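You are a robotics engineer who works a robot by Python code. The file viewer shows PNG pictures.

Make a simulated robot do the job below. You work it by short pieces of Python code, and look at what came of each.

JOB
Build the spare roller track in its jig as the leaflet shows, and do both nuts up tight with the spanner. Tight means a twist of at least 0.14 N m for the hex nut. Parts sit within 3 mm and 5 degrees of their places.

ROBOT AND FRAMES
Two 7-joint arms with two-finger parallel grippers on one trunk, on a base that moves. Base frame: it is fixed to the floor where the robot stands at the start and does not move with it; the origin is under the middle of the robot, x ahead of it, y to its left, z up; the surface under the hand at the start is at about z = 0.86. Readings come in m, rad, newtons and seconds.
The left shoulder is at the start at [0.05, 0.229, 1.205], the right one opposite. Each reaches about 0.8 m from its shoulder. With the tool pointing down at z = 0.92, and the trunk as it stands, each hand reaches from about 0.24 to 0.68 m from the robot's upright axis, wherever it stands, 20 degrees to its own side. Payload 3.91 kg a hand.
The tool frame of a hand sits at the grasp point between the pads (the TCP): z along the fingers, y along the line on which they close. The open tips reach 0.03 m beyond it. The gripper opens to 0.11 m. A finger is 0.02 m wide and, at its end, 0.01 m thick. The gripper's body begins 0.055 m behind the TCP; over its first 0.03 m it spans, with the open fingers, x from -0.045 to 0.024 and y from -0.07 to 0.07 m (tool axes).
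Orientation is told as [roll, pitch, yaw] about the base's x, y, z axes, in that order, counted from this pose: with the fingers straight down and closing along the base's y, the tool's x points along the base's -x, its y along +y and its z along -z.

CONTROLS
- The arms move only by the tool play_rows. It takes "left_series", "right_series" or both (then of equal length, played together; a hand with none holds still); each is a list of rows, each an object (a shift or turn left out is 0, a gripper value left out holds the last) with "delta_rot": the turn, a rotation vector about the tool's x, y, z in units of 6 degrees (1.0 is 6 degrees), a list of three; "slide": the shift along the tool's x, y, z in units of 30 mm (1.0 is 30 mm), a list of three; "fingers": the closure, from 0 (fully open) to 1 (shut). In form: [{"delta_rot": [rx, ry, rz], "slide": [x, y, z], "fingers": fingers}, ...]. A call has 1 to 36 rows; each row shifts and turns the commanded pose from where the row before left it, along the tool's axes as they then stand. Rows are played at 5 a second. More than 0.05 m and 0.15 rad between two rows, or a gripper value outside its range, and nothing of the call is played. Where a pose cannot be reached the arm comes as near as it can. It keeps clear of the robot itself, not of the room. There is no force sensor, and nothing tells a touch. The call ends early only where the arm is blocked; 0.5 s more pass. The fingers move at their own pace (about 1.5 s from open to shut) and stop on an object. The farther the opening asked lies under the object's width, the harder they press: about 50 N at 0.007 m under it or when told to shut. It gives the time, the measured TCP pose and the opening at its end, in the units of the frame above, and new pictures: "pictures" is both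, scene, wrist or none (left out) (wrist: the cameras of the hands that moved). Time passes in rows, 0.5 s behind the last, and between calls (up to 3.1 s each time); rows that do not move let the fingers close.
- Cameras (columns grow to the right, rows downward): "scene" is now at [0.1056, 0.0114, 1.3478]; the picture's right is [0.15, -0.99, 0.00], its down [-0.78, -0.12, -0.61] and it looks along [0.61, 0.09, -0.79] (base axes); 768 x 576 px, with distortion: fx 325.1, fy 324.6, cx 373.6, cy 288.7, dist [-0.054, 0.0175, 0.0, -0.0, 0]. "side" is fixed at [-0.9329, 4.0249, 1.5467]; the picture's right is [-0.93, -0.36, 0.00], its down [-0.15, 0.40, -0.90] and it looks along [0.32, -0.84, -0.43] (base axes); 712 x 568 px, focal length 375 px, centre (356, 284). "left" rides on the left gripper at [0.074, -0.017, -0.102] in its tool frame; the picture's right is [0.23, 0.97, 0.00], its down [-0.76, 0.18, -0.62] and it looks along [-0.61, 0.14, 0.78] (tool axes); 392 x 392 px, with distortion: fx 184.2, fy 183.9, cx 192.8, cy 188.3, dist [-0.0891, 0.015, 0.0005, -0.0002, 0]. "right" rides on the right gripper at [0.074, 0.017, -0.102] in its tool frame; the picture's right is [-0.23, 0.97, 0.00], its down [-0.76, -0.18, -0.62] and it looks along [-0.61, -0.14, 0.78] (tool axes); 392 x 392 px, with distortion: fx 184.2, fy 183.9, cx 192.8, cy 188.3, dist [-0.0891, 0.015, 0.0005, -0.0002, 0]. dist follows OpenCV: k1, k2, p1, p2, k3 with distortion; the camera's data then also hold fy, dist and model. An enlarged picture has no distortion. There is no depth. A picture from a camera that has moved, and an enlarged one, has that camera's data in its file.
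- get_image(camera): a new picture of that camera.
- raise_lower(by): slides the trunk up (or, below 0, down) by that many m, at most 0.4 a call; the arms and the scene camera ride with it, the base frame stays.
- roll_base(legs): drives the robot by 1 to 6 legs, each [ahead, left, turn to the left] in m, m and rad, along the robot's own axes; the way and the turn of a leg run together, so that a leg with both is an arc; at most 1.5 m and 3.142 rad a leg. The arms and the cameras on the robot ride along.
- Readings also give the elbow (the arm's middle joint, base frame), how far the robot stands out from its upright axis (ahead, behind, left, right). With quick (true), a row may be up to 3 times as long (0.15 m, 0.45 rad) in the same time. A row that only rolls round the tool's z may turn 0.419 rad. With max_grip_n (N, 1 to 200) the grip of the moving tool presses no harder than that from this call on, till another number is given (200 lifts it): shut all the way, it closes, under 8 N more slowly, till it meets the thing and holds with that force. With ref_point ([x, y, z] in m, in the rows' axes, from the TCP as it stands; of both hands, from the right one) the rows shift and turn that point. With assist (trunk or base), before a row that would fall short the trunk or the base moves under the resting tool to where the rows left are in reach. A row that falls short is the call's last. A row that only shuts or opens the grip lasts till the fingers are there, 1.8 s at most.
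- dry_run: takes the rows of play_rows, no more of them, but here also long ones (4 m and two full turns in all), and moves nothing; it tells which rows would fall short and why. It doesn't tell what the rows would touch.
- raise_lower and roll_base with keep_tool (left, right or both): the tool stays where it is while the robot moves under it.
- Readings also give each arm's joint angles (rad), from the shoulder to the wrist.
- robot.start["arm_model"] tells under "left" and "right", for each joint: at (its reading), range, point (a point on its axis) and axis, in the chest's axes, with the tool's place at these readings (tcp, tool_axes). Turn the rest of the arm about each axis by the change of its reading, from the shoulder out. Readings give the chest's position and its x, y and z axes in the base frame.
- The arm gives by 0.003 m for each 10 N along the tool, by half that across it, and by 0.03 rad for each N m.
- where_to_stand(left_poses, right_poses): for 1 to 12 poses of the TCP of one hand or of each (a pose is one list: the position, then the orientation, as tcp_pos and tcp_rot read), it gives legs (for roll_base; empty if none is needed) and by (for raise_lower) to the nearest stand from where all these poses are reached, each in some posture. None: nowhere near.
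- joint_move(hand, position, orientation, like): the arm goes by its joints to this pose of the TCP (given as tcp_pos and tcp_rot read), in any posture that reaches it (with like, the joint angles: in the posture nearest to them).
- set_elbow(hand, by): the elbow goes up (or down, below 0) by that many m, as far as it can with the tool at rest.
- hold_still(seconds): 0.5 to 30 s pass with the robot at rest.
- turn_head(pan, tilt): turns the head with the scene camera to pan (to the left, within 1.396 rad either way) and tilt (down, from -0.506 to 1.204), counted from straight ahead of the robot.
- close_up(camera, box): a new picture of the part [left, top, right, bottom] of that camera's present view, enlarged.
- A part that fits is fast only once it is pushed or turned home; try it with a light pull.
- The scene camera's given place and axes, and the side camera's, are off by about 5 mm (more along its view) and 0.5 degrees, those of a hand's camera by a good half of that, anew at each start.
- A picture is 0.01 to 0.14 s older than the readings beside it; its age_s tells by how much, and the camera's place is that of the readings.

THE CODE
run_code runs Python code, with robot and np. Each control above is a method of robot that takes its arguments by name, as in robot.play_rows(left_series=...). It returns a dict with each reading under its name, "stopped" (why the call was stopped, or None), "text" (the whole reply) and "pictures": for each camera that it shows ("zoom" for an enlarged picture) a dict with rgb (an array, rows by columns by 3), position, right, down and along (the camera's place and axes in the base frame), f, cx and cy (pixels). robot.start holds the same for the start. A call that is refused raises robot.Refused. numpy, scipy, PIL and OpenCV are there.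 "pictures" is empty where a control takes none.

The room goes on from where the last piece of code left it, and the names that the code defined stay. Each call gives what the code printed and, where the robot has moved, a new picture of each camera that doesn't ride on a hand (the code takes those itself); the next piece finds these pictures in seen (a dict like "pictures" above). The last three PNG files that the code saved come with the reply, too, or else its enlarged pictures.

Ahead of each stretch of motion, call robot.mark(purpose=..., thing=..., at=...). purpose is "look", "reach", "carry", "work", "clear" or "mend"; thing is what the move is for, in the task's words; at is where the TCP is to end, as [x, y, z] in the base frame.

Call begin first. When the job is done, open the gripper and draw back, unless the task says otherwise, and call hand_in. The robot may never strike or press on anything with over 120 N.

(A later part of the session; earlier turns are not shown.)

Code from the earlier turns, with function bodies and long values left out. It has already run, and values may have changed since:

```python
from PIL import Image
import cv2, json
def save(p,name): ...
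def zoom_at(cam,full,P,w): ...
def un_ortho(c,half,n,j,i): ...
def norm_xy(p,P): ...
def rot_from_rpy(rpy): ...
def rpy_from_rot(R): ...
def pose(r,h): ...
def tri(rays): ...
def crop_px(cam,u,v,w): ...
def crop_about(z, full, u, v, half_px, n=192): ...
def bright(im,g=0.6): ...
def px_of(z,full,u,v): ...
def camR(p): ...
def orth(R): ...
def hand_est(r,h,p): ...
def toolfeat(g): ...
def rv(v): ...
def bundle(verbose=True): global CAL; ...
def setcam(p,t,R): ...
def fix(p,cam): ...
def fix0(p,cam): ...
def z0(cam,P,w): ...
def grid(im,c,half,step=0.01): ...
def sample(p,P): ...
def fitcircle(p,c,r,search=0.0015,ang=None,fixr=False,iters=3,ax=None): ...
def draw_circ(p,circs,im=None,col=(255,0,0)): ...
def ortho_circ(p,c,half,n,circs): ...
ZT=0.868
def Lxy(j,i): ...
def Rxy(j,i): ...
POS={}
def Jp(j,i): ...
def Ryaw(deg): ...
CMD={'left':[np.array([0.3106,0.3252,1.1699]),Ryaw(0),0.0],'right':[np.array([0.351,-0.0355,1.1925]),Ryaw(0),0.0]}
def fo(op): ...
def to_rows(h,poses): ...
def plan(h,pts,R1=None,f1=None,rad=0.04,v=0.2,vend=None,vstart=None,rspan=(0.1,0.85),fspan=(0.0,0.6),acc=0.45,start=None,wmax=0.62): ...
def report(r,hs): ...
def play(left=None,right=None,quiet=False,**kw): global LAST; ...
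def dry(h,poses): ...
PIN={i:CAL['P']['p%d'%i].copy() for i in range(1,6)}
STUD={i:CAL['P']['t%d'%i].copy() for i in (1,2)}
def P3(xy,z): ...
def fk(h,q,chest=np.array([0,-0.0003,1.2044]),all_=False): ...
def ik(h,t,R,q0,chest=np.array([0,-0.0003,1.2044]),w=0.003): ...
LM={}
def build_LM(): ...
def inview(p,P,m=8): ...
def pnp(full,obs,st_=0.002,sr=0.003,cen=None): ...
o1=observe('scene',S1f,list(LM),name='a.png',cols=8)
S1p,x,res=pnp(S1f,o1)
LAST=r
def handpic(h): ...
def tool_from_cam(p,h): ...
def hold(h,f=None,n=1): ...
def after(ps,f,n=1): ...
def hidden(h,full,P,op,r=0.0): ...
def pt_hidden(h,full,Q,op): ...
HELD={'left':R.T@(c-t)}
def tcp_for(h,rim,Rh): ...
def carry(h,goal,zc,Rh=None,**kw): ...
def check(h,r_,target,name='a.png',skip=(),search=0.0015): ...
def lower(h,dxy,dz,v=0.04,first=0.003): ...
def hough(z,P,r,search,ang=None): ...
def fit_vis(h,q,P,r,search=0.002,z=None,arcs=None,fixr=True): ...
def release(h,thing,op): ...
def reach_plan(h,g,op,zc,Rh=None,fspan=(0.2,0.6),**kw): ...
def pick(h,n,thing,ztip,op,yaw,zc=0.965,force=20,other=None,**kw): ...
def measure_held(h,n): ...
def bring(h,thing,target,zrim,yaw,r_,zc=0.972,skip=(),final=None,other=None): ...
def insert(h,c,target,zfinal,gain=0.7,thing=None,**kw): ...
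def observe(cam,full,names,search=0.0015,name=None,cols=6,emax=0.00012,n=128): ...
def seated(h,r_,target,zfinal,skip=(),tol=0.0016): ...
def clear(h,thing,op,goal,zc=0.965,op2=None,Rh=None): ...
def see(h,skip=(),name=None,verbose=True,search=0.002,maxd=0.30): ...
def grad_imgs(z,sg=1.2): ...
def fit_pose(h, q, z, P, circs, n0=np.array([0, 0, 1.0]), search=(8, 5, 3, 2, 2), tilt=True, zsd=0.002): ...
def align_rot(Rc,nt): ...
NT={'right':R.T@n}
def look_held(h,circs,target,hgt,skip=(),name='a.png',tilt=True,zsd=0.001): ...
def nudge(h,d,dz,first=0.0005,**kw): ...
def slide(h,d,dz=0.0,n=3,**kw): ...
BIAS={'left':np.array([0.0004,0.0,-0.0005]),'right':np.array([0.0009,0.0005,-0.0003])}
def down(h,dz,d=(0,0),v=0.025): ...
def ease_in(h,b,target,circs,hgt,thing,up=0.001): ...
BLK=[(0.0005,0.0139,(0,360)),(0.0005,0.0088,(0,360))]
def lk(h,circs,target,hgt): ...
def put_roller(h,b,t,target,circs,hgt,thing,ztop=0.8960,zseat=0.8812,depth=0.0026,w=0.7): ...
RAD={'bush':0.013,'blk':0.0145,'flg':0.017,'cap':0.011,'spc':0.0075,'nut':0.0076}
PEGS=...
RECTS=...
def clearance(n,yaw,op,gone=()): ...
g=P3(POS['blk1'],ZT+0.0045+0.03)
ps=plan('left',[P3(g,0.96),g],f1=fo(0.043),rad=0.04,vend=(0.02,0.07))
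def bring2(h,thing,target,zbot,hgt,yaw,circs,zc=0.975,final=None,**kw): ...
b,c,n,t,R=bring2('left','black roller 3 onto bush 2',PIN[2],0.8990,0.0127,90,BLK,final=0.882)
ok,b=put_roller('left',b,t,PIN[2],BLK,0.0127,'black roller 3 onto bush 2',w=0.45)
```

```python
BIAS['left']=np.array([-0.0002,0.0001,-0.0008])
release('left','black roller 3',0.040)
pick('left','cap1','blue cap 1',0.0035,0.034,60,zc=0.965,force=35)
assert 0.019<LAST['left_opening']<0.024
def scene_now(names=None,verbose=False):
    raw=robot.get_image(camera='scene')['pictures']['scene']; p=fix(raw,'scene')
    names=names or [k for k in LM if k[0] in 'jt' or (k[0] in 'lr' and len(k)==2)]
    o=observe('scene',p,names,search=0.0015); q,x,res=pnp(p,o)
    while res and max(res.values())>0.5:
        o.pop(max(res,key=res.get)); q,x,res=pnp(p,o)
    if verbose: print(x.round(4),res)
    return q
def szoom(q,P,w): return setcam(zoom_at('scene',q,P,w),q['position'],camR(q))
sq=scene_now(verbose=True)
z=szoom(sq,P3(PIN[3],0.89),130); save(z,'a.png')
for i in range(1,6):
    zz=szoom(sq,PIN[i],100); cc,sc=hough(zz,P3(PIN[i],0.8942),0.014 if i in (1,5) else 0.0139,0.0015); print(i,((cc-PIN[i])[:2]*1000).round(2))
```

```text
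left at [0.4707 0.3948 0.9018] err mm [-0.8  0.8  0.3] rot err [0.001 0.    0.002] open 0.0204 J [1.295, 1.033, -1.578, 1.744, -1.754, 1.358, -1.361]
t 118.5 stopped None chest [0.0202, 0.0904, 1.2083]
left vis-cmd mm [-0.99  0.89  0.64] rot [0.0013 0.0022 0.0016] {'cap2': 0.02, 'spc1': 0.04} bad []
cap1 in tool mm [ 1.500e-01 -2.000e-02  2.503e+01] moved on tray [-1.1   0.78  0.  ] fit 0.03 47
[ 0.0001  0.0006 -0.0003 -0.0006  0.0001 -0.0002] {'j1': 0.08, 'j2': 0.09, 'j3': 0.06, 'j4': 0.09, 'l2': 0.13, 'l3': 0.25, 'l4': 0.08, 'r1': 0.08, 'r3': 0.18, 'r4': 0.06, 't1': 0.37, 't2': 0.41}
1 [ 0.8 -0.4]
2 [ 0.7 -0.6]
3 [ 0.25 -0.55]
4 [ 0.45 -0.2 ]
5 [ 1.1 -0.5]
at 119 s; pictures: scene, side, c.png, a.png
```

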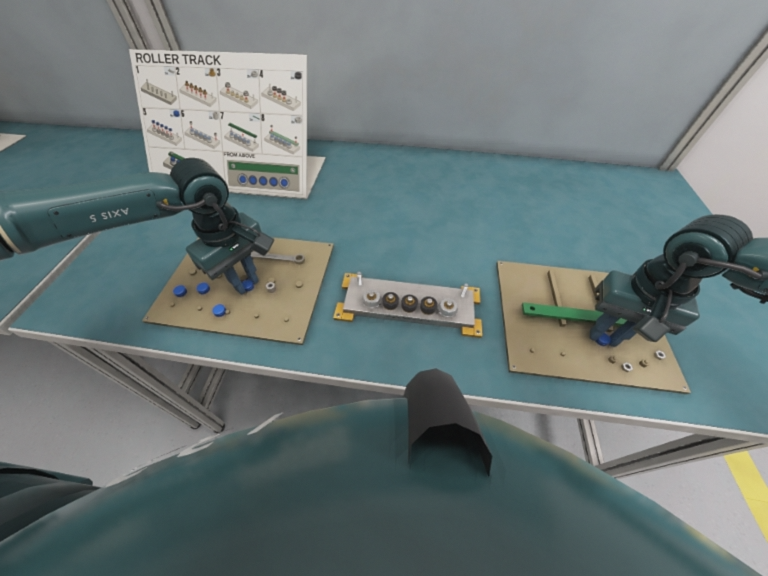

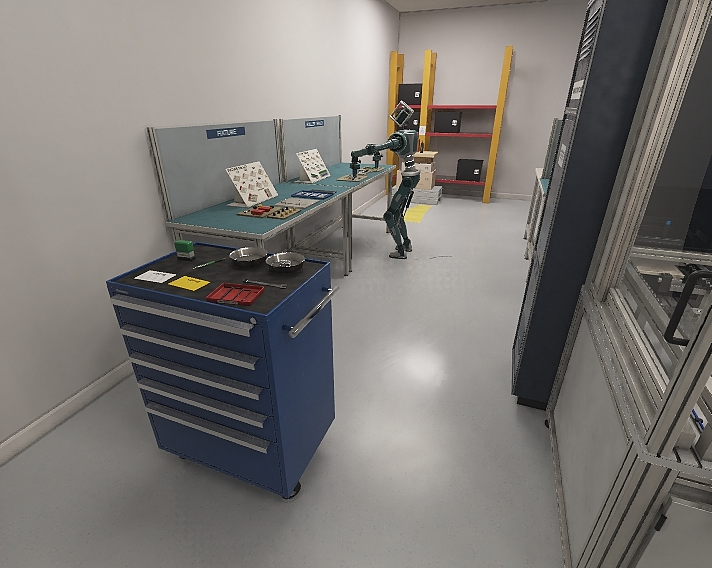

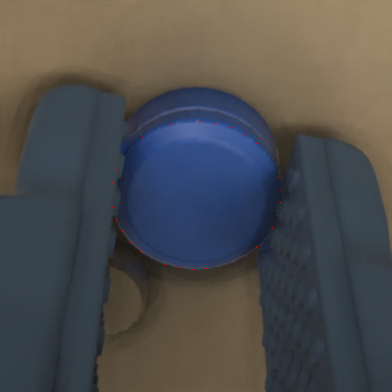

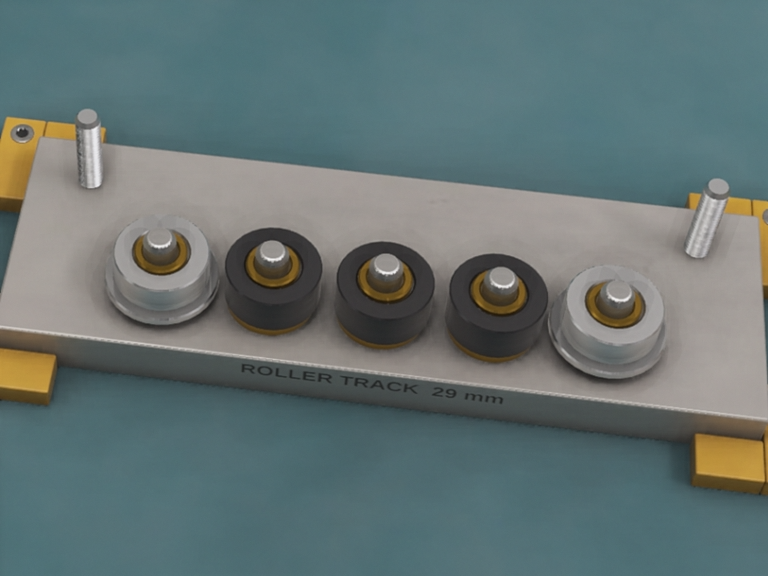

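```python
FIXED=[k for k in LM if k[0]=='j' or (k[0] in 'lr' and len(k)==2)]
sq=scene_now(FIXED+[k for k in LM if k[:-1] in ('cap','spc','nut')],True)
o=observe('scene',sq,['p1','p2','p3','p4','p5','t1','t2'],name='b.png',cols=7)
print({k:(v[1][:2]*1000).round(2).tolist() for k,v in o.items()})
o1b={k:(lambda q,P:(P-0))(0,0) for k in []}
print('before',{k:((S1p['position']+(lambda d:d*(LM[k][0][2]-S1p['position'][2])/d[2])(camR(S1p)@np.r_[o1[k][0],1])-LM[k][0])[:2]*1000).round(2).tolist() for k in o})
```

```text
[ 0.0002  0.0002 -0.0001 -0.0001  0.0004 -0.    ] {'j1': 0.1, 'j2': 0.07, 'j3': 0.09, 'j4': 0.05, 'l2': 0.16, 'l3': 0.26, 'l4': 0.18, 'r1': 0.08, 'r3': 0.22, 'r4': 0.1, 'cap2': 0.12, 'cap3': 0.05, 'cap4': 0.18, 'spc1': 0.15, 'nut1': 0.09, 'nut2': 0.17}
{'p1': [-0.3, -0.15], 'p2': [-0.26, -0.08], 'p3': [-0.26, -0.23], 'p4': [-0.3, -0.19], 'p5': [-0.29, -0.16], 't1': [-0.45, -0.15], 't2': [-0.4, -0.11]}
before {'p1': [-0.11, 0.02], 'p2': [-0.18, 0.08], 'p3': [-0.14, -0.09], 'p4': [-0.15, -0.06], 'p5': [-0.04, -0.04], 't1': [-0.12, -0.13], 't2': [-0.21, 0.05]}
at 119 s; pictures: b.png
```

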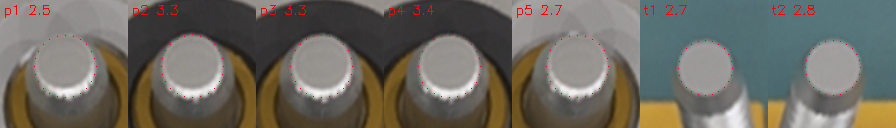

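```python
sh=np.array([-0.0002,-0.0001,0])
for i in PIN: PIN[i]=PIN[i]+sh; LM['p%d'%i]=(PIN[i].copy(),0.0037)
for i in STUD: STUD[i]=STUD[i]+sh; LM['t%d'%i]=(STUD[i].copy(),0.003)
CAP=[(0,0.0109,(0,360))]
def lkcap(h,target):
    q,t,R=see(h,name='b.png'); P=t+R@HELD[h]
    c,rr,e_,z,na=fit_vis(h,q,P,0.0109,search=0.001)
    b=P+R[:,2]*0.0091
    print('cap bottom z',round(b[2],4),'off',((b-target)[:2]*1000).round(2),'moved in hand',((c-P)*1000).round(2))
    Image.fromarray(cv2.resize(draw_circ(z,[(P,0.0109)]),(588,588))).save('a.png')
    return b,t,R
def bring3(h,thing,target,zbot,hgt,yaw,zc=0.975,final=None):
    Rh=Ryaw(yaw); goal=P3(target,zbot+hgt)-Rh@HELD[h]-BIAS[h]
    robot.mark(purpose='carry',thing=thing,at=(goal-[0,0,zbot-(final or zbot)]).round(4).tolist())
    t0=CMD[h][0]
    play(**{h:plan(h,[P3(t0,zc),P3(goal,zc),goal],R1=Rh,rad=0.035,vstart=(0.012,0.08),vend=(0.015,0.04),rspan=(0.12,0.8))})
LM.pop('p1')
bring3('left','blue cap 1 onto pin 1',PIN[1],0.9052,0.0091,90,final=0.896)
b,t,R=lkcap('left',PIN[1])
```

```text
left at [0.464  0.1566 0.9388] err mm [ 0.5  0.7 -1.3] rot err [-0.004  0.002 -0.003] open 0.0203 J [1.367, 0.447, -1.571, 1.696, -1.763, 1.504, -0.318]
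t 121.2 stopped None chest [0.0197, 0.09, 1.2119]
left vis-cmd mm [ 0.77  0.09 -0.69] rot [-0.0028  0.0021 -0.0005] {'j1': 0.12, 'p2': 0.06, 'p3': 0.11, 't1': 0.1} bad []
cap bottom z 0.9053 off [ 0.9  -0.11] moved in hand [-0.01 -0.23  0.  ]
at 121 s; pictures: scene, side, b.png, a.png
```

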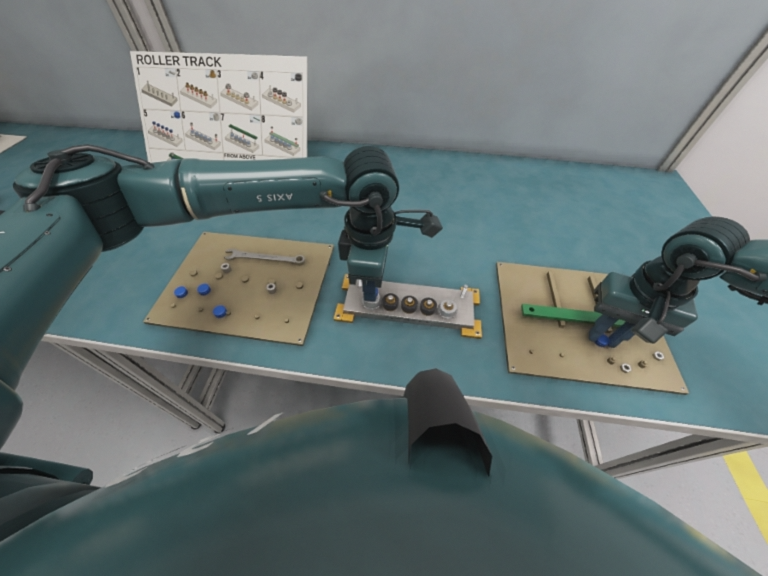

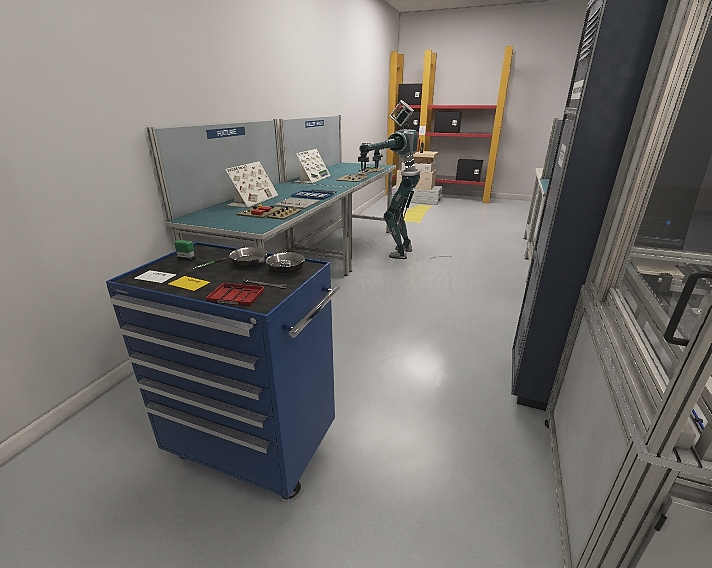

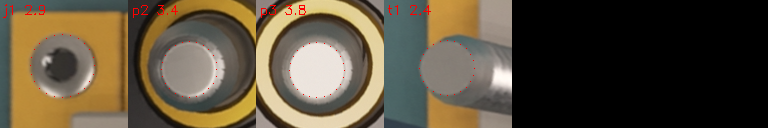

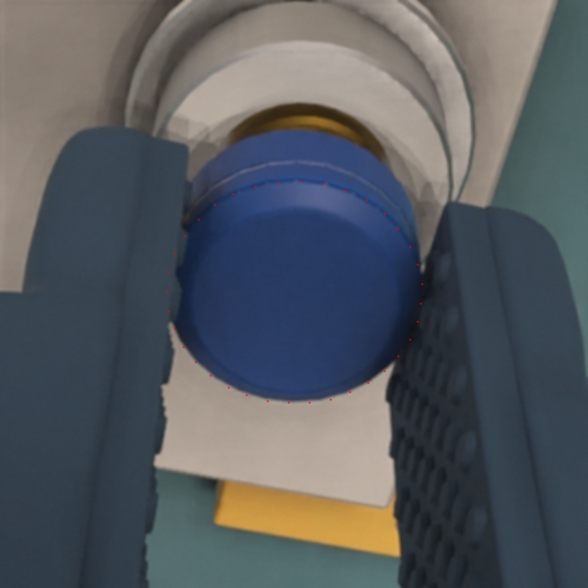

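```python
def cap_down(h,b,t,target,zcmd,w=0.5):
    err=(t-CMD[h][0])[:2]; pred=w*err+(1-w)*BIAS[h][:2]
    d=(target-b)[:2]+err-pred
    down(h,b[2]-zcmd,d,v=0.015)
    return lkcap(h,target)
b,t,R=cap_down('left',b,t,PIN[1],0.8945)
```

```text
left at [0.4624 0.1577 0.9311] err mm [-0.7  1.7  1.8] rot err [-0.    -0.002 -0.003] open 0.0203 J [1.353, 0.447, -1.58, 1.695, -1.782, 1.491, -0.318]
t 122.3 stopped None chest [0.0211, 0.0903, 1.2104]
left vis-cmd mm [0.22 0.44 1.61] rot [-0.0027 -0.0026 -0.0008] {'j1': 0.13, 'p2': 0.02, 'p3': 0.14, 't1': 0.11} bad []
cap bottom z 0.8968 off [0.09 0.35] moved in hand [ 0.02 -0.23  0.  ]
at 122 s; pictures: scene, side, b.png, a.png
```

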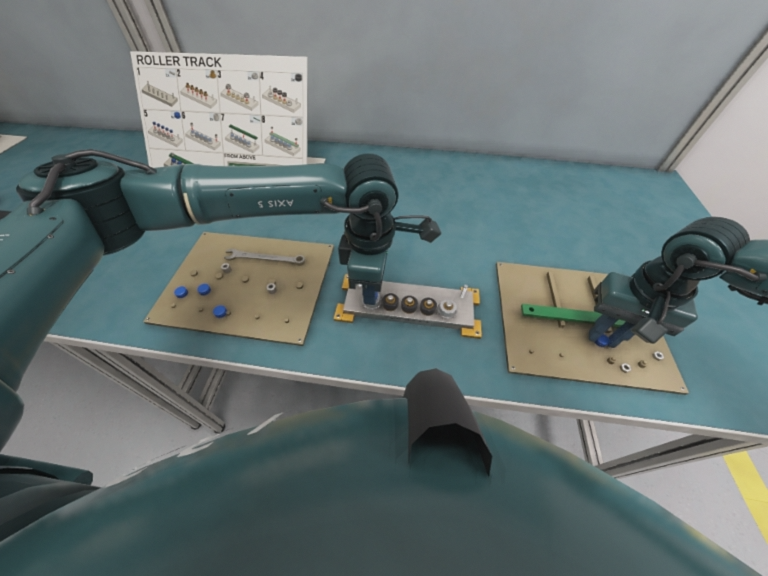

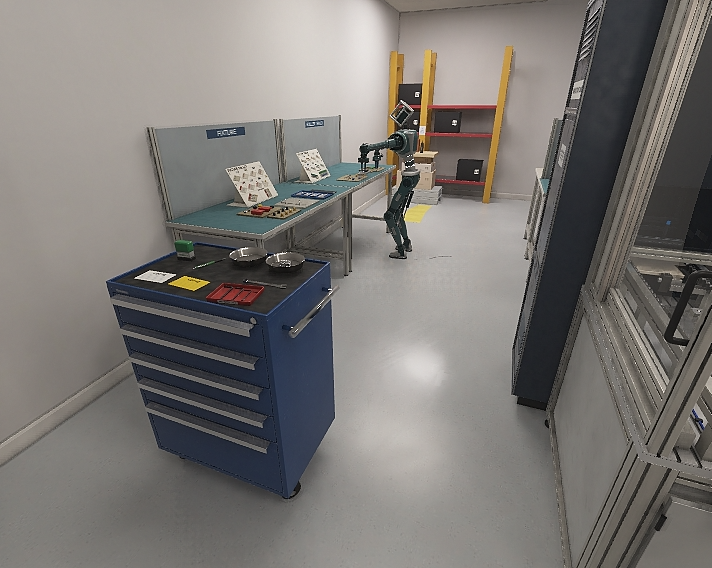

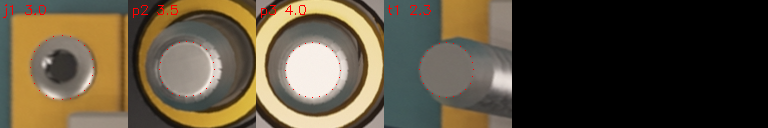

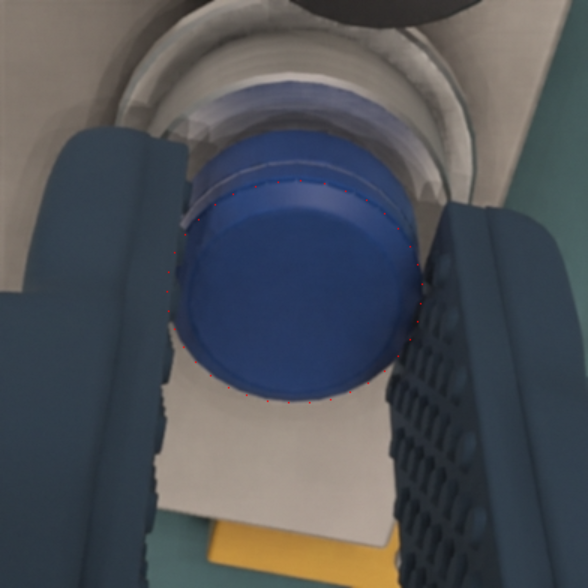

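```python
robot.mark(purpose='work',thing='press blue cap 1 home',at=(CMD['left'][0]-[0,0,0.006]).round(4).tolist())
down('left',0.006,v=0.015); b,t,R=lkcap('left',PIN[1])
sq=scene_now(FIXED); save(szoom(sq,PIN[1],100),'c.png')
```

```text
left at [0.4624 0.1577 0.9311] err mm [-0.7  1.7  7.8] rot err [-0.    -0.003 -0.003] open 0.0203 J [1.351, 0.447, -1.58, 1.691, -1.782, 1.491, -0.319]
t 123.1 stopped None chest [0.0187, 0.0903, 1.2114]
left vis-cmd mm [0.21 0.41 7.7 ] rot [-0.0029 -0.0034 -0.0011] {'j1': 0.13, 'p2': 0.03, 'p3': 0.11, 't1': 0.07} bad []
cap bottom z 0.8969 off [0.11 0.31] moved in hand [ 0.02 -0.23  0.  ]
at 123 s; pictures: scene, side, b.png, a.png, c.png
```

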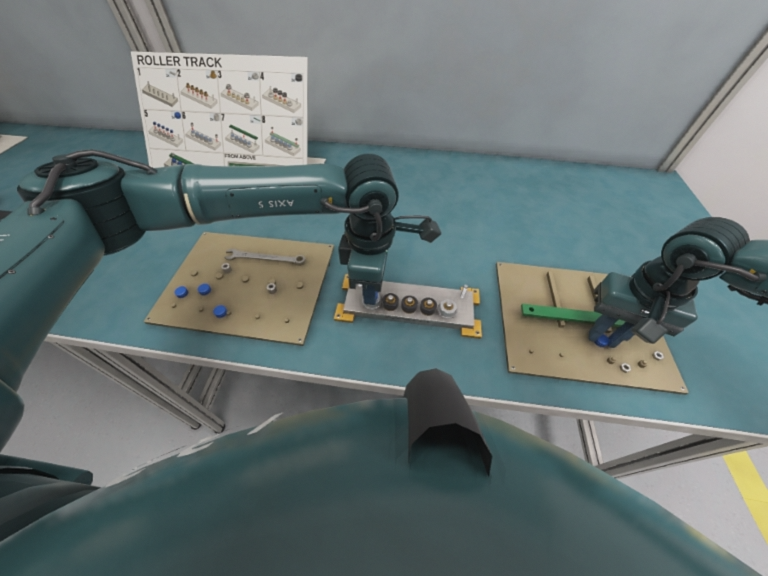

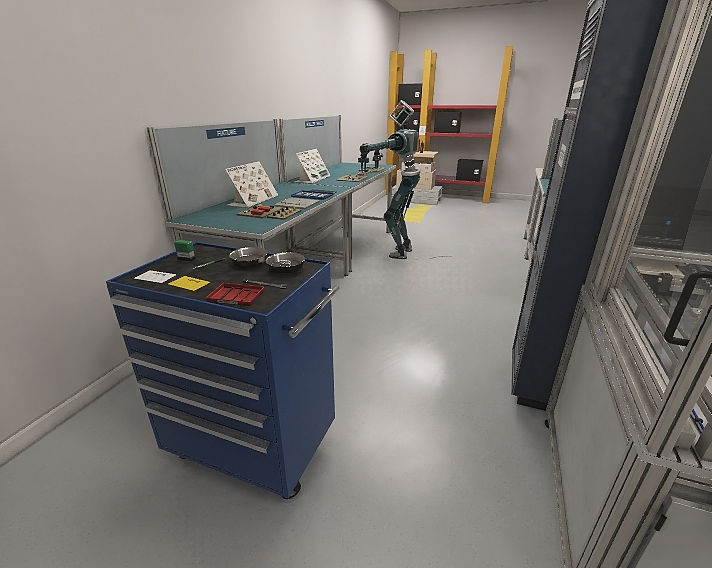

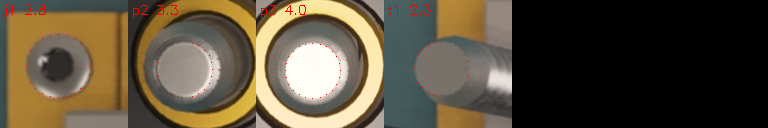

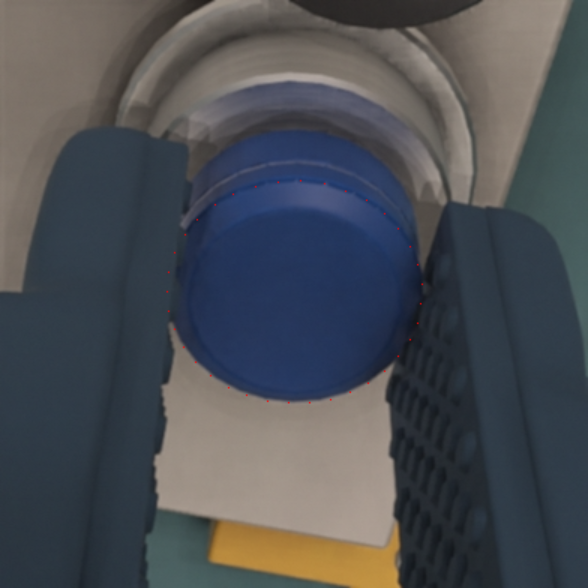

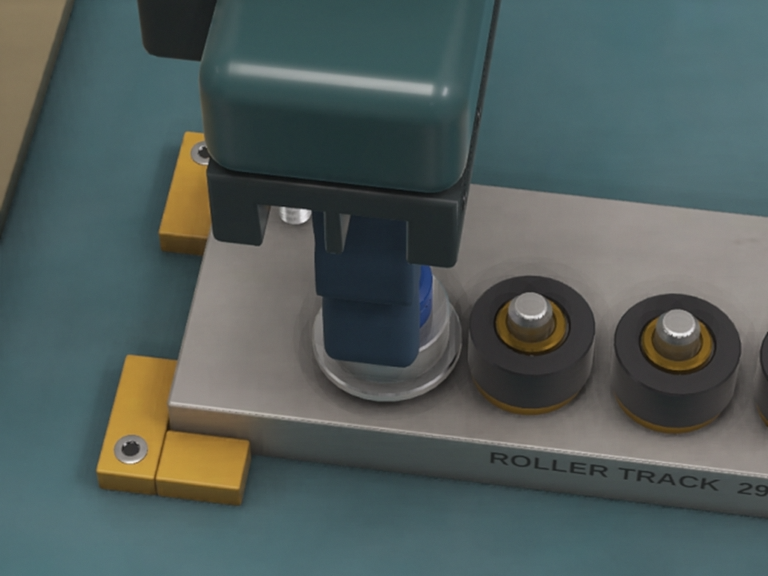

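```python
robot.mark(purpose='work',thing='try blue cap 1 with a light pull',at=(CMD['left'][0]+[0,0,0.0095]).round(4).tolist())
t0=CMD['left'][0]; play(left=plan('left',[t0+[0,0,0.0095]],v=0.02,acc=0.2)); b,t,R=lkcap('left',PIN[1])
```

```text
left at [0.4625 0.1576 0.9312] err mm [-0.6  1.6 -1.6] rot err [-0.003  0.    -0.003] open 0.0203 J [1.353, 0.447, -1.58, 1.695, -1.778, 1.492, -0.318]
t 123.9 stopped None chest [0.0211, 0.0897, 1.2101]
left vis-cmd mm [ 0.25  0.3  -1.64] rot [-0.0025 -0.0006 -0.0018] {'j1': 0.13, 'p2': 0.12, 'p3': 0.16, 't1': 0.08} bad []
cap bottom z 0.897 off [0.06 0.22] moved in hand [ 0.02 -0.22  0.  ]
at 124 s; pictures: scene, side, b.png, a.png
```

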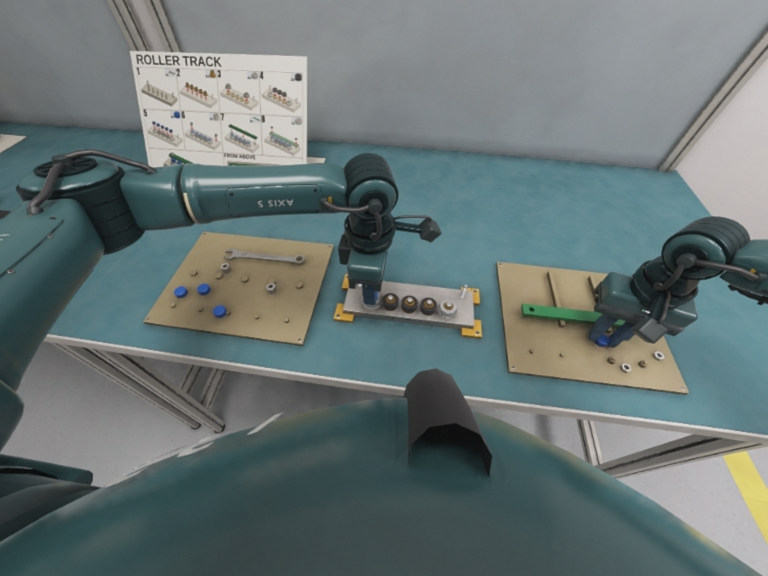

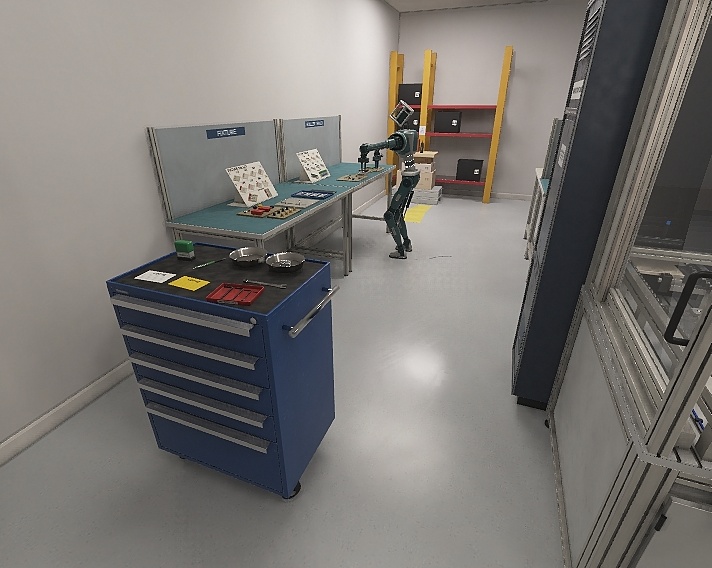

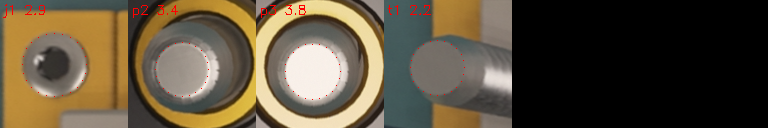

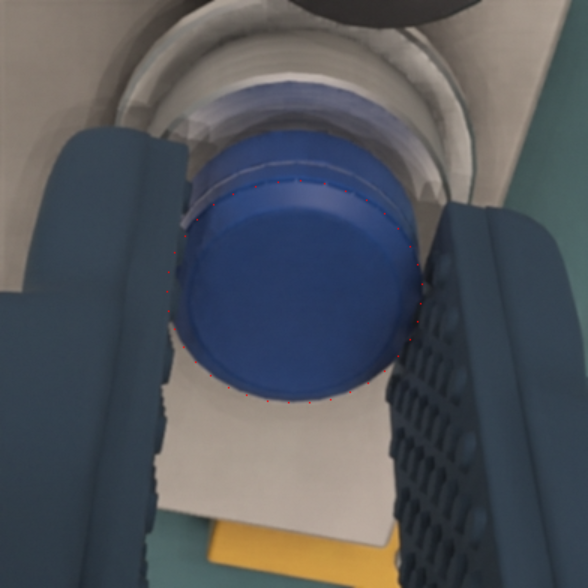

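```python
slide('left',[0,0],-0.0015,n=2); b,t,R=lkcap('left',PIN[1])
```

```text
left at [0.4625 0.1576 0.9312] err mm [-0.6  1.6 -3.1] rot err [-0.003  0.    -0.003] open 0.0203 J [1.353, 0.449, -1.58, 1.695, -1.778, 1.492, -0.318]
t 124.4 stopped None chest [0.0214, 0.0897, 1.2102]
left vis-cmd mm [ 0.31  0.39 -3.27] rot [-0.0029 -0.0001 -0.0015] {'j1': 0.13, 'p2': 0.03, 'p3': 0.12, 't1': 0.06} bad []
cap bottom z 0.8969 off [0.1 0.3] moved in hand [ 0.02 -0.22  0.  ]
at 124 s; pictures: scene, side, b.png, a.png
```

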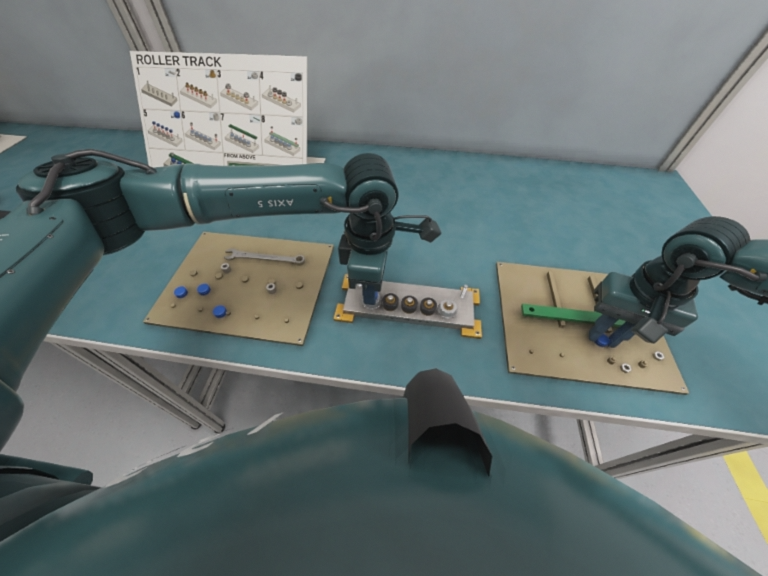

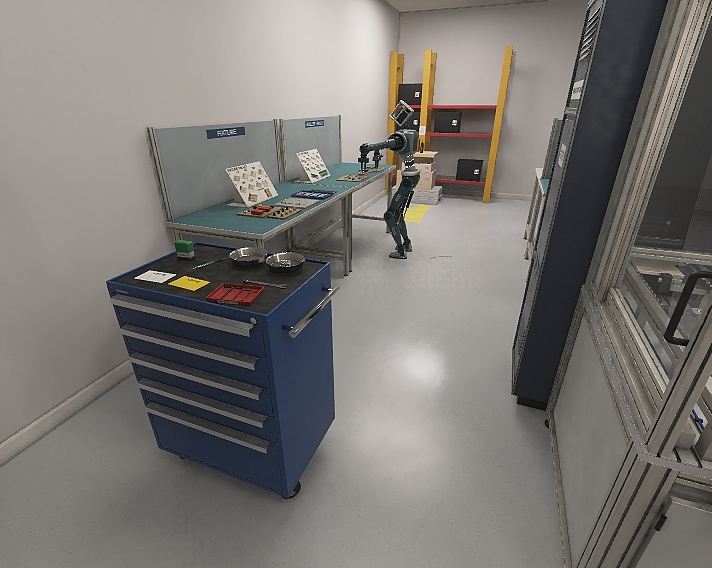

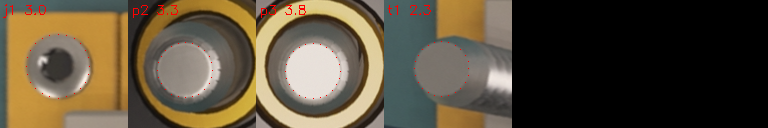

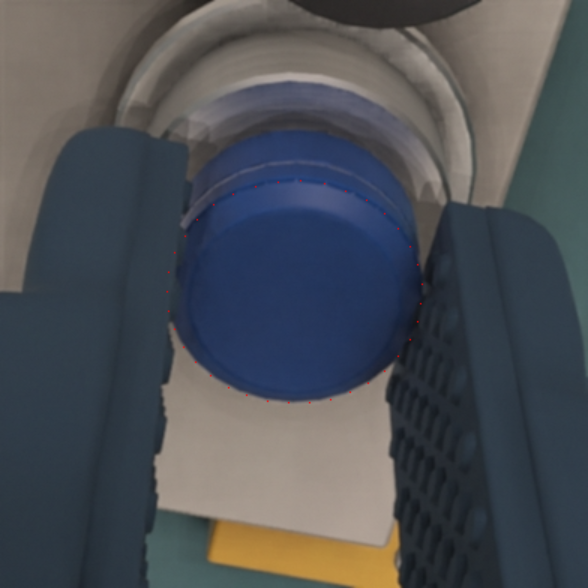

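```python
release('left','blue cap 1',0.033)
LM['c1']=(P3(PIN[1],0.9060),0.0109)
pick('left','cap2','blue cap 2',0.0035,0.034,90,zc=0.968,force=35)
assert 0.019<LAST['left_opening']<0.024
LM.pop('p2'); c1=LM.pop('c1')
BIAS['left']=np.array([0.0001,0.0002,-0.0007])
bring3('left','blue cap 2 onto pin 2',PIN[2],0.9052,0.0091,90,final=0.8968,zc=0.978)
b,t,R=lkcap('left',PIN[2])
```

```text
left at [0.4072 0.4265 0.9009] err mm [-1.3  2.3 -0.6] rot err [-0.001 -0.001 -0.001] open 0.021 J [1.241, 1.248, -1.578, 1.963, -1.794, 1.318, -0.829]
t 128.9 stopped None chest [0.0204, 0.0898, 1.2084]
left vis-cmd mm [-1.24  0.21 -1.35] rot [-0.0023 -0.0002 -0.0017] {'spc1': 0.04, 'spc2': 0.1} bad []
cap2 in tool mm [-1.000e-01 -1.000e-02  2.305e+01] moved on tray [-1.23  0.25 -0.  ] fit 0.05 50
left at [0.4642 0.1233 0.9361] err mm [ 0.9  1.4 -2. ] rot err [-0.001 -0.001 -0.001] open 0.021 J [1.368, 0.349, -1.557, 1.642, -1.763, 1.529, -0.276]
t 132.3 stopped None chest [0.02, 0.0908, 1.2033]
left vis-cmd mm [-0.29  0.46 -1.27] rot [-0.0006  0.0028 -0.0006] {'j1': 0.07, 'j4': 0.09, 'p3': 0.08, 'p4': 0.11} bad []
cap bottom z 0.9046 off [-0.48  0.24] moved in hand [ 0.   -0.29  0.  ]
at 132 s; pictures: scene, side, c.png, b.png, a.png
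```

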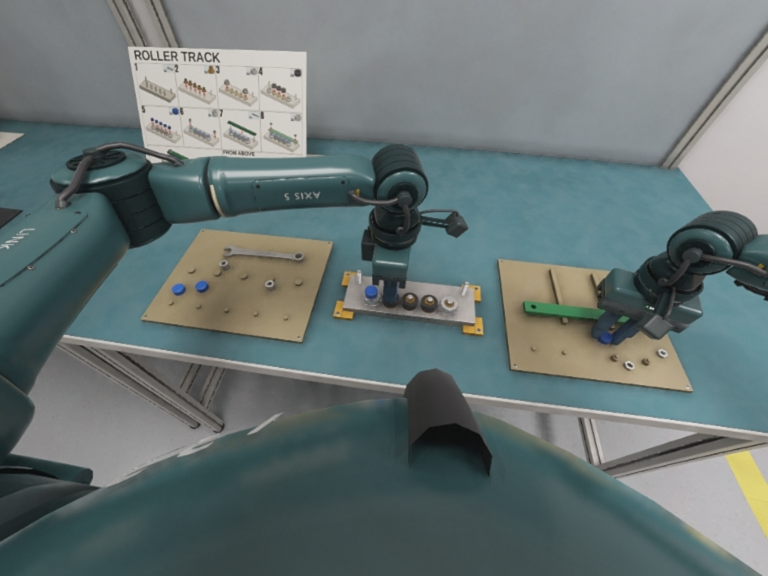

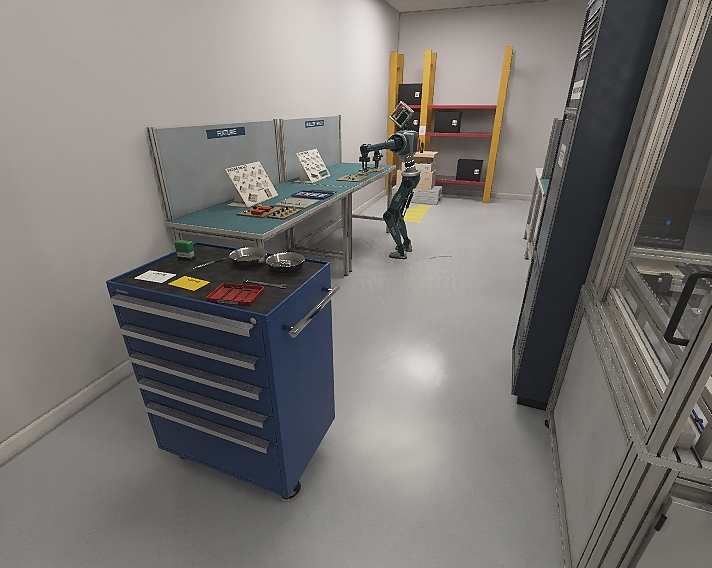

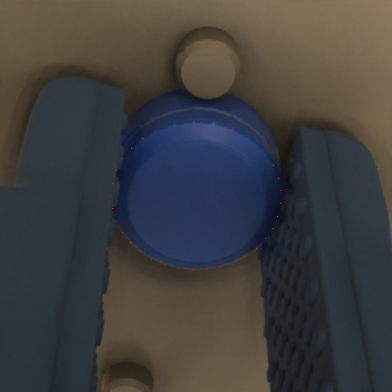

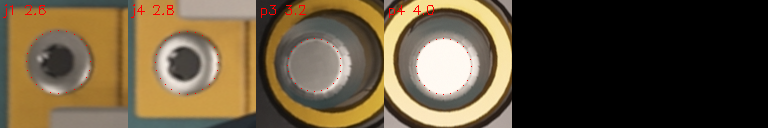

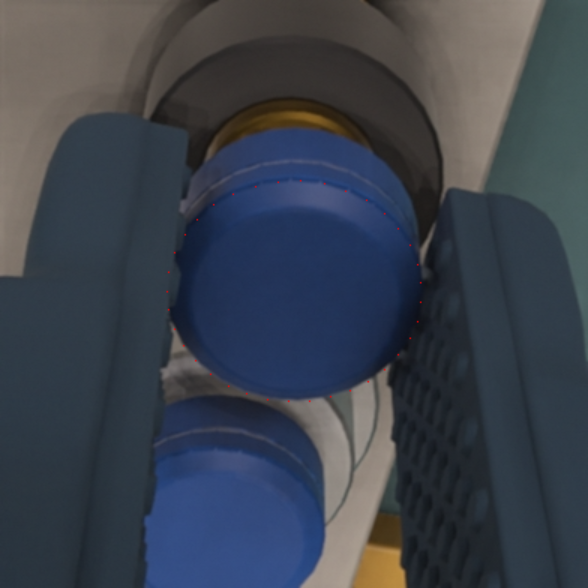

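```python
def press_cap(h,b,t,target,thing,w=0.5,zs=0.8968,press=0.0075,pull=0.002):
    err=(t-CMD[h][0]); pred=w*err[:2]+(1-w)*BIAS[h][:2]
    d=np.r_[(target-b)[:2]+err[:2]-pred,0]; t0,R0_,f=CMD[h]
    seat=t0+d-[0,0,b[2]-zs]
    robot.mark(purpose='work',thing=thing,at=(seat+err).round(4).tolist())
    ps=plan(h,[t0+d-[0,0,0.0012],seat-[0,0,press]],rad=0.0005,v=0.016,acc=0.2)
    ps+=[ps[-1]]; ps+=plan(h,[seat+[0,0,pull]],v=0.025,acc=0.2,start=ps[-1])
    play(**{h:ps}); b,t,R=lkcap(h,target)
    return abs(b[2]-zs)<0.001 and np.linalg.norm((b-target)[:2])<0.001
ok=press_cap('left',b,t,PIN[2],'press blue cap 2 home on pin 2'); print(ok)
if ok:
    release('left','blue cap 2',0.033)
    pick('left','cap3','blue cap 3',0.0038,0.034,110,zc=0.968,force=35)
    assert 0.019<LAST['left_opening']<0.024
    LM.pop('p3')
    bring3('left','blue cap 3 onto pin 3',PIN[3],0.9052,0.0091,90,final=0.8968,zc=0.978)
    b,t,R=lkcap('left',PIN[3])
```

```text
left at [0.4624 0.1226 0.9294] err mm [-1.2  0.8 -2.8] rot err [ 0.002  0.006 -0.004] open 0.021 J [1.358, 0.344, -1.566, 1.63, -1.772, 1.52, -0.283]
t 134.4 stopped None chest [0.02, 0.091, 1.2031]
left vis-cmd mm [-0.02  0.65 -3.05] rot [ 0.0018  0.0032 -0.0024] {'p3': 0.07, 'p4': 0.11} bad []
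cap bottom z 0.897 off [0.06 0.39] moved in hand [ 0.02 -0.14  0.  ]
True
left at [0.4515 0.4791 0.9007] err mm [-0.5  2.  -1.1] rot err [-0.001 -0.001  0.002] open 0.0206 J [1.239, 1.218, -1.529, 1.712, -1.724, 1.319, -0.707]
t 139.6 stopped None chest [0.0207, 0.0889, 1.2089]
left vis-cmd mm [ 0.67  1.01 -0.01] rot [-0.0014 -0.0001  0.0054] {'spc2': 0.06} bad []
cap3 in tool mm [ 0.4  -0.08 24.69] moved on tray [ 0.89  0.63 -0.  ] fit 0.05 50
left at [0.4634 0.0893 0.9405] err mm [0.1 0.4 0.8] rot err [ 0.     0.005 -0.001] open 0.0206 J [1.367, 0.244, -1.571, 1.559, -1.765, 1.522, -0.251]
t 143.1 stopped None chest [0.0201, 0.0893, 1.2116]
left vis-cmd mm [-0.18 -0.11 -0.39] rot [ 0.0015  0.0062 -0.0007] {'p4': 0.13, 'p5': 0.09} bad []
cap bottom z 0.9055 off [-0.49 -0.26] moved in hand [-0.1   0.09  0.  ]
at 143 s; pictures: scene, side, c.png, b.png, a.png
```

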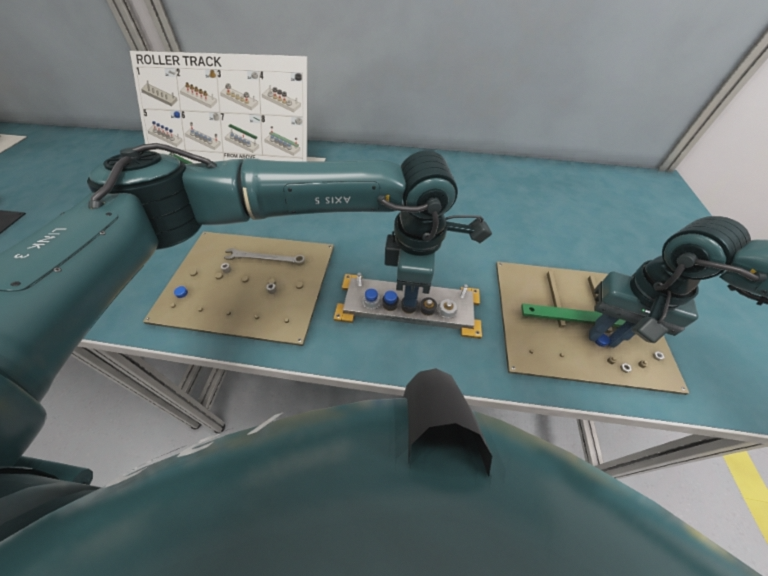

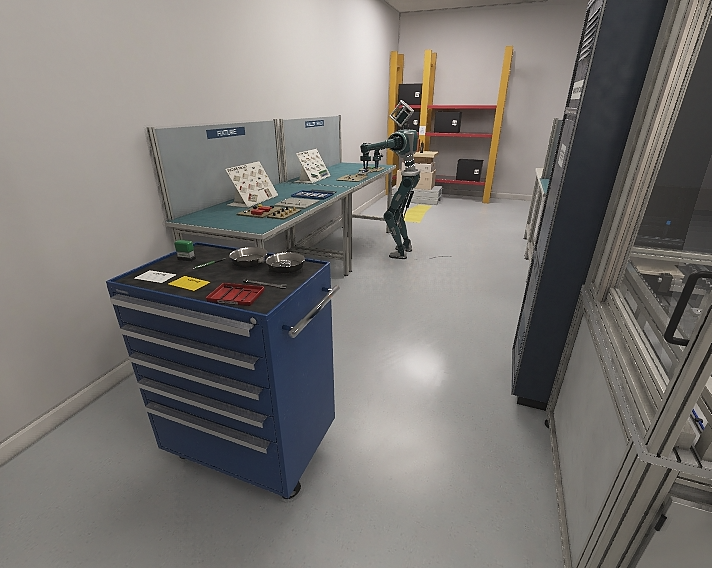

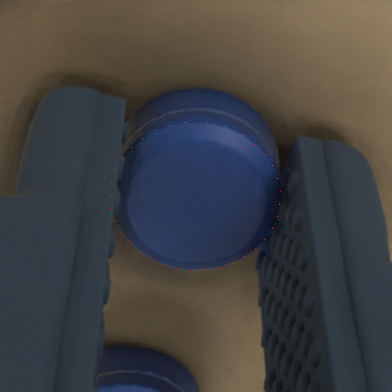

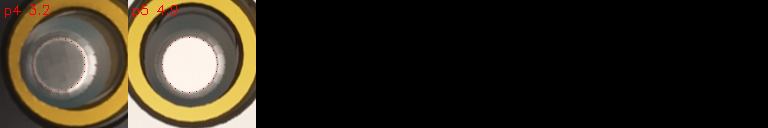

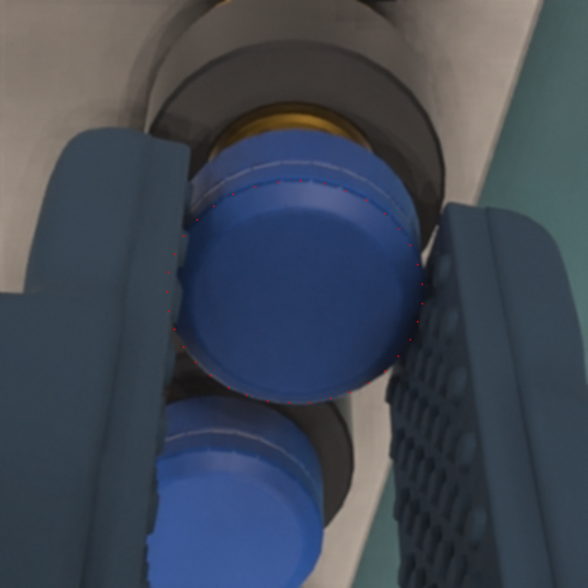

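```python
ok=press_cap('left',b,t,PIN[3],'press blue cap 3 home on pin 3'); print(ok)
if ok:
    release('left','blue cap 3',0.033)
    pick('left','cap4','blue cap 4',0.0038,0.034,132,zc=0.968,force=35)
    assert 0.019<LAST['left_opening']<0.024
    LM.pop('p4')
    bring3('left','blue cap 4 onto pin 4',PIN[4],0.9052,0.0091,90,final=0.8968,zc=0.978)
    b,t,R=lkcap('left',PIN[4])
```

```text
left at [0.4623 0.0889 0.93  ] err mm [-1.4 -0.1 -3. ] rot err [0.001 0.001 0.   ] open 0.0206 J [1.354, 0.244, -1.581, 1.553, -1.782, 1.506, -0.253]
t 145.3 stopped None chest [0.0203, 0.0895, 1.2113]
left vis-cmd mm [-0.14  0.46 -2.55] rot [ 0.0005 -0.0004 -0.0008] {'p4': 0.1, 'p5': 0.1} bad []
cap bottom z 0.8966 off [0.12 0.38] moved in hand [-0.05  0.05  0.  ]
True
left at [0.4383 0.5189 0.902 ] err mm [-0.8  0.6  0.2] rot err [0.004 0.001 0.   ] open 0.0205 J [1.19, 1.3, -1.499, 1.686, -1.71, 1.29, -0.438]
t 150.7 stopped None chest [0.021, 0.0899, 1.2139]
left vis-cmd mm [-0.68  0.68 -0.03] rot [ 0.002  -0.0012 -0.0027] {} bad []
cap4 in tool mm [ 0.78 -0.06 24.67] moved on tray [-0.08  0.19  0.  ] fit 0.06 48
left at [0.4622 0.056  0.9391] err mm [-1.2  0.3 -0.6] rot err [0. 0. 0.] open 0.0205 J [1.36, 0.141, -1.539, 1.478, -1.778, 1.552, -0.236]
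t 154.8 stopped None chest [0.0202, 0.09, 1.2036]
left vis-cmd mm [-0.34 -0.19 -0.75] rot [-0.0021  0.0018  0.0003] {'j3': 0.12, 'p5': 0.2, 't2': 0.12} bad []
cap bottom z 0.9052 off [-0.49 -0.46] moved in hand [-0.01  0.08  0.  ]
at 155 s; pictures: scene, side, c.png, b.png, a.png
```

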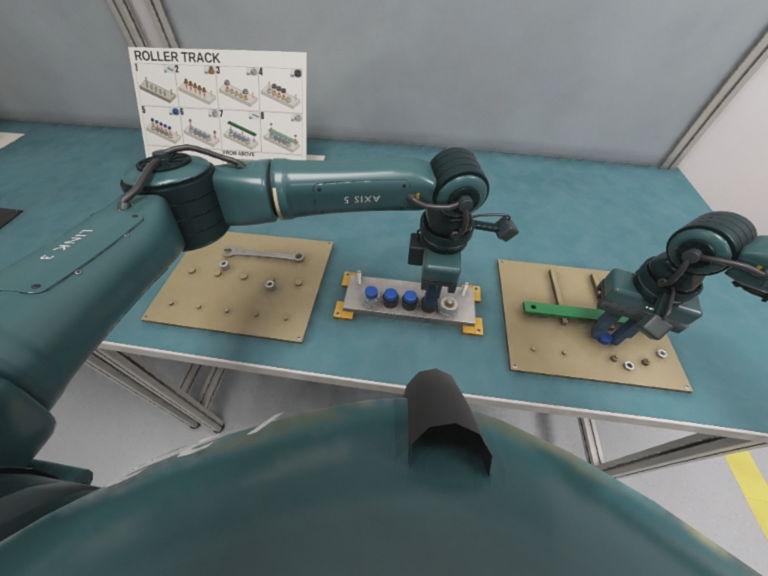

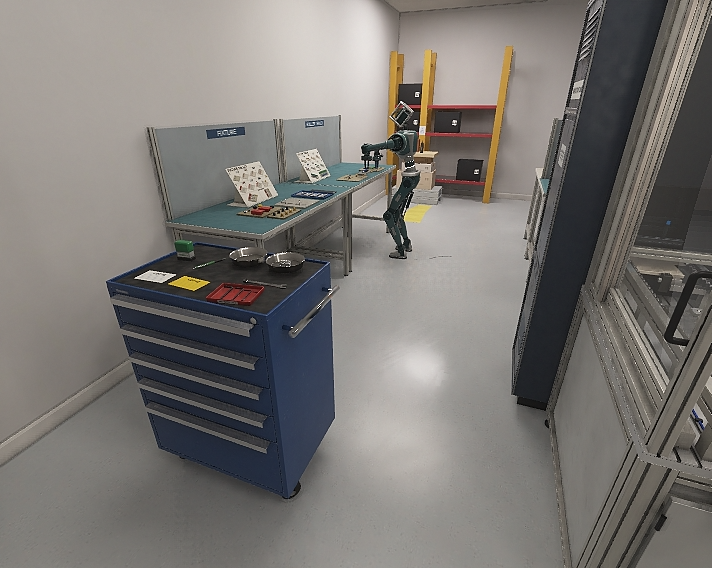

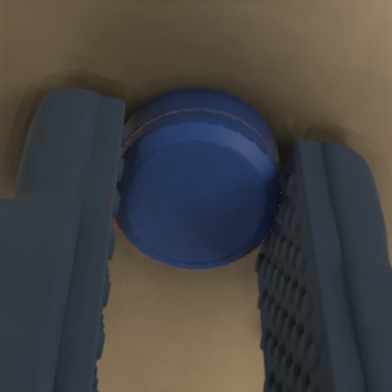

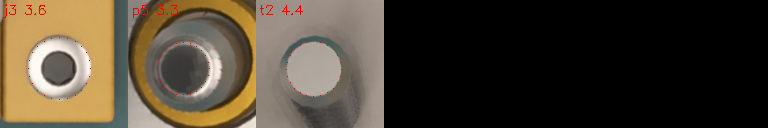

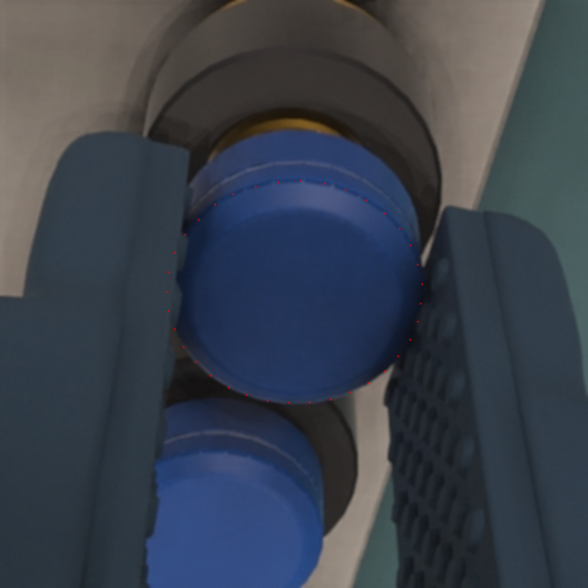

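```python
ok=press_cap('left',b,t,PIN[4],'press blue cap 4 home on pin 4'); print(ok)
if ok:
    release('left','blue cap 4',0.033)
    pick('left','spc1','spacer 1',0.0068,0.028,90,zc=0.968,force=15)
    assert 0.012<LAST['left_opening']<0.017
    LM.pop('p5')
    for i in (1,2,3,4): LM['c%d'%i]=(P3(PIN[i],0.9060),0.0109)
    bring3('right','blue cap 5 onto pin 5',PIN[5],0.9052,0.0091,-90,final=0.8968,zc=0.975)
    b,t,R=lkcap('right',PIN[5])
```

```text
left at [0.4637 0.0561 0.931 ] err mm [ 0.1  0.1 -2.3] rot err [-0.    -0.001 -0.002] open 0.0205 J [1.349, 0.143, -1.552, 1.473, -1.791, 1.538, -0.241]
t 157.0 stopped None chest [0.0203, 0.09, 1.2033]
left vis-cmd mm [-0.14  0.17 -2.55] rot [ 0.0003 -0.0011 -0.0016] {'j3': 0.09, 'p5': 0.26, 't2': 0.08} bad []
cap bottom z 0.897 off [0.07 0.24] moved in hand [-0.   0.1  0. ]
True
left at [0.4691 0.3469 0.9053] err mm [-1.8 -0.4  0.5] rot err [ 0.     0.    -0.003] open 0.0154 J [1.257, 0.939, -1.508, 1.782, -1.792, 1.421, -0.721]
t 162.1 stopped None chest [0.0202, 0.09, 1.2036]
left vis-cmd mm [-0.87 -0.5   0.2 ] rot [-0.0014  0.0001 -0.0026] {} bad []
spc1 in tool mm [-1.04 -0.06 23.79] moved on tray [-0.81  0.51  0.  ] fit 0.06 72
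right at [0.4631 0.0211 0.9404] err mm [0.7 1.8 1.2] rot err [-0.001 -0.001  0.001] open 0.0204 J [1.433, 0.454, -1.644, 1.709, -1.714, 1.457, -0.304]
t 166.4 stopped None chest [0.021, 0.09, 1.2076]
right vis-cmd mm [0.77 0.89 0.86] rot [-0.0001 -0.0006  0.    ] {'j2': 0.09, 't2': 0.1, 'c3': 0.08, 'c4': 0.13} bad []
cap bottom z 0.9064 off [-0.41  0.09] moved in hand [ 0.05 -0.2   0.  ]
at 166 s; pictures: scene, side, c.png, b.png, a.png
```

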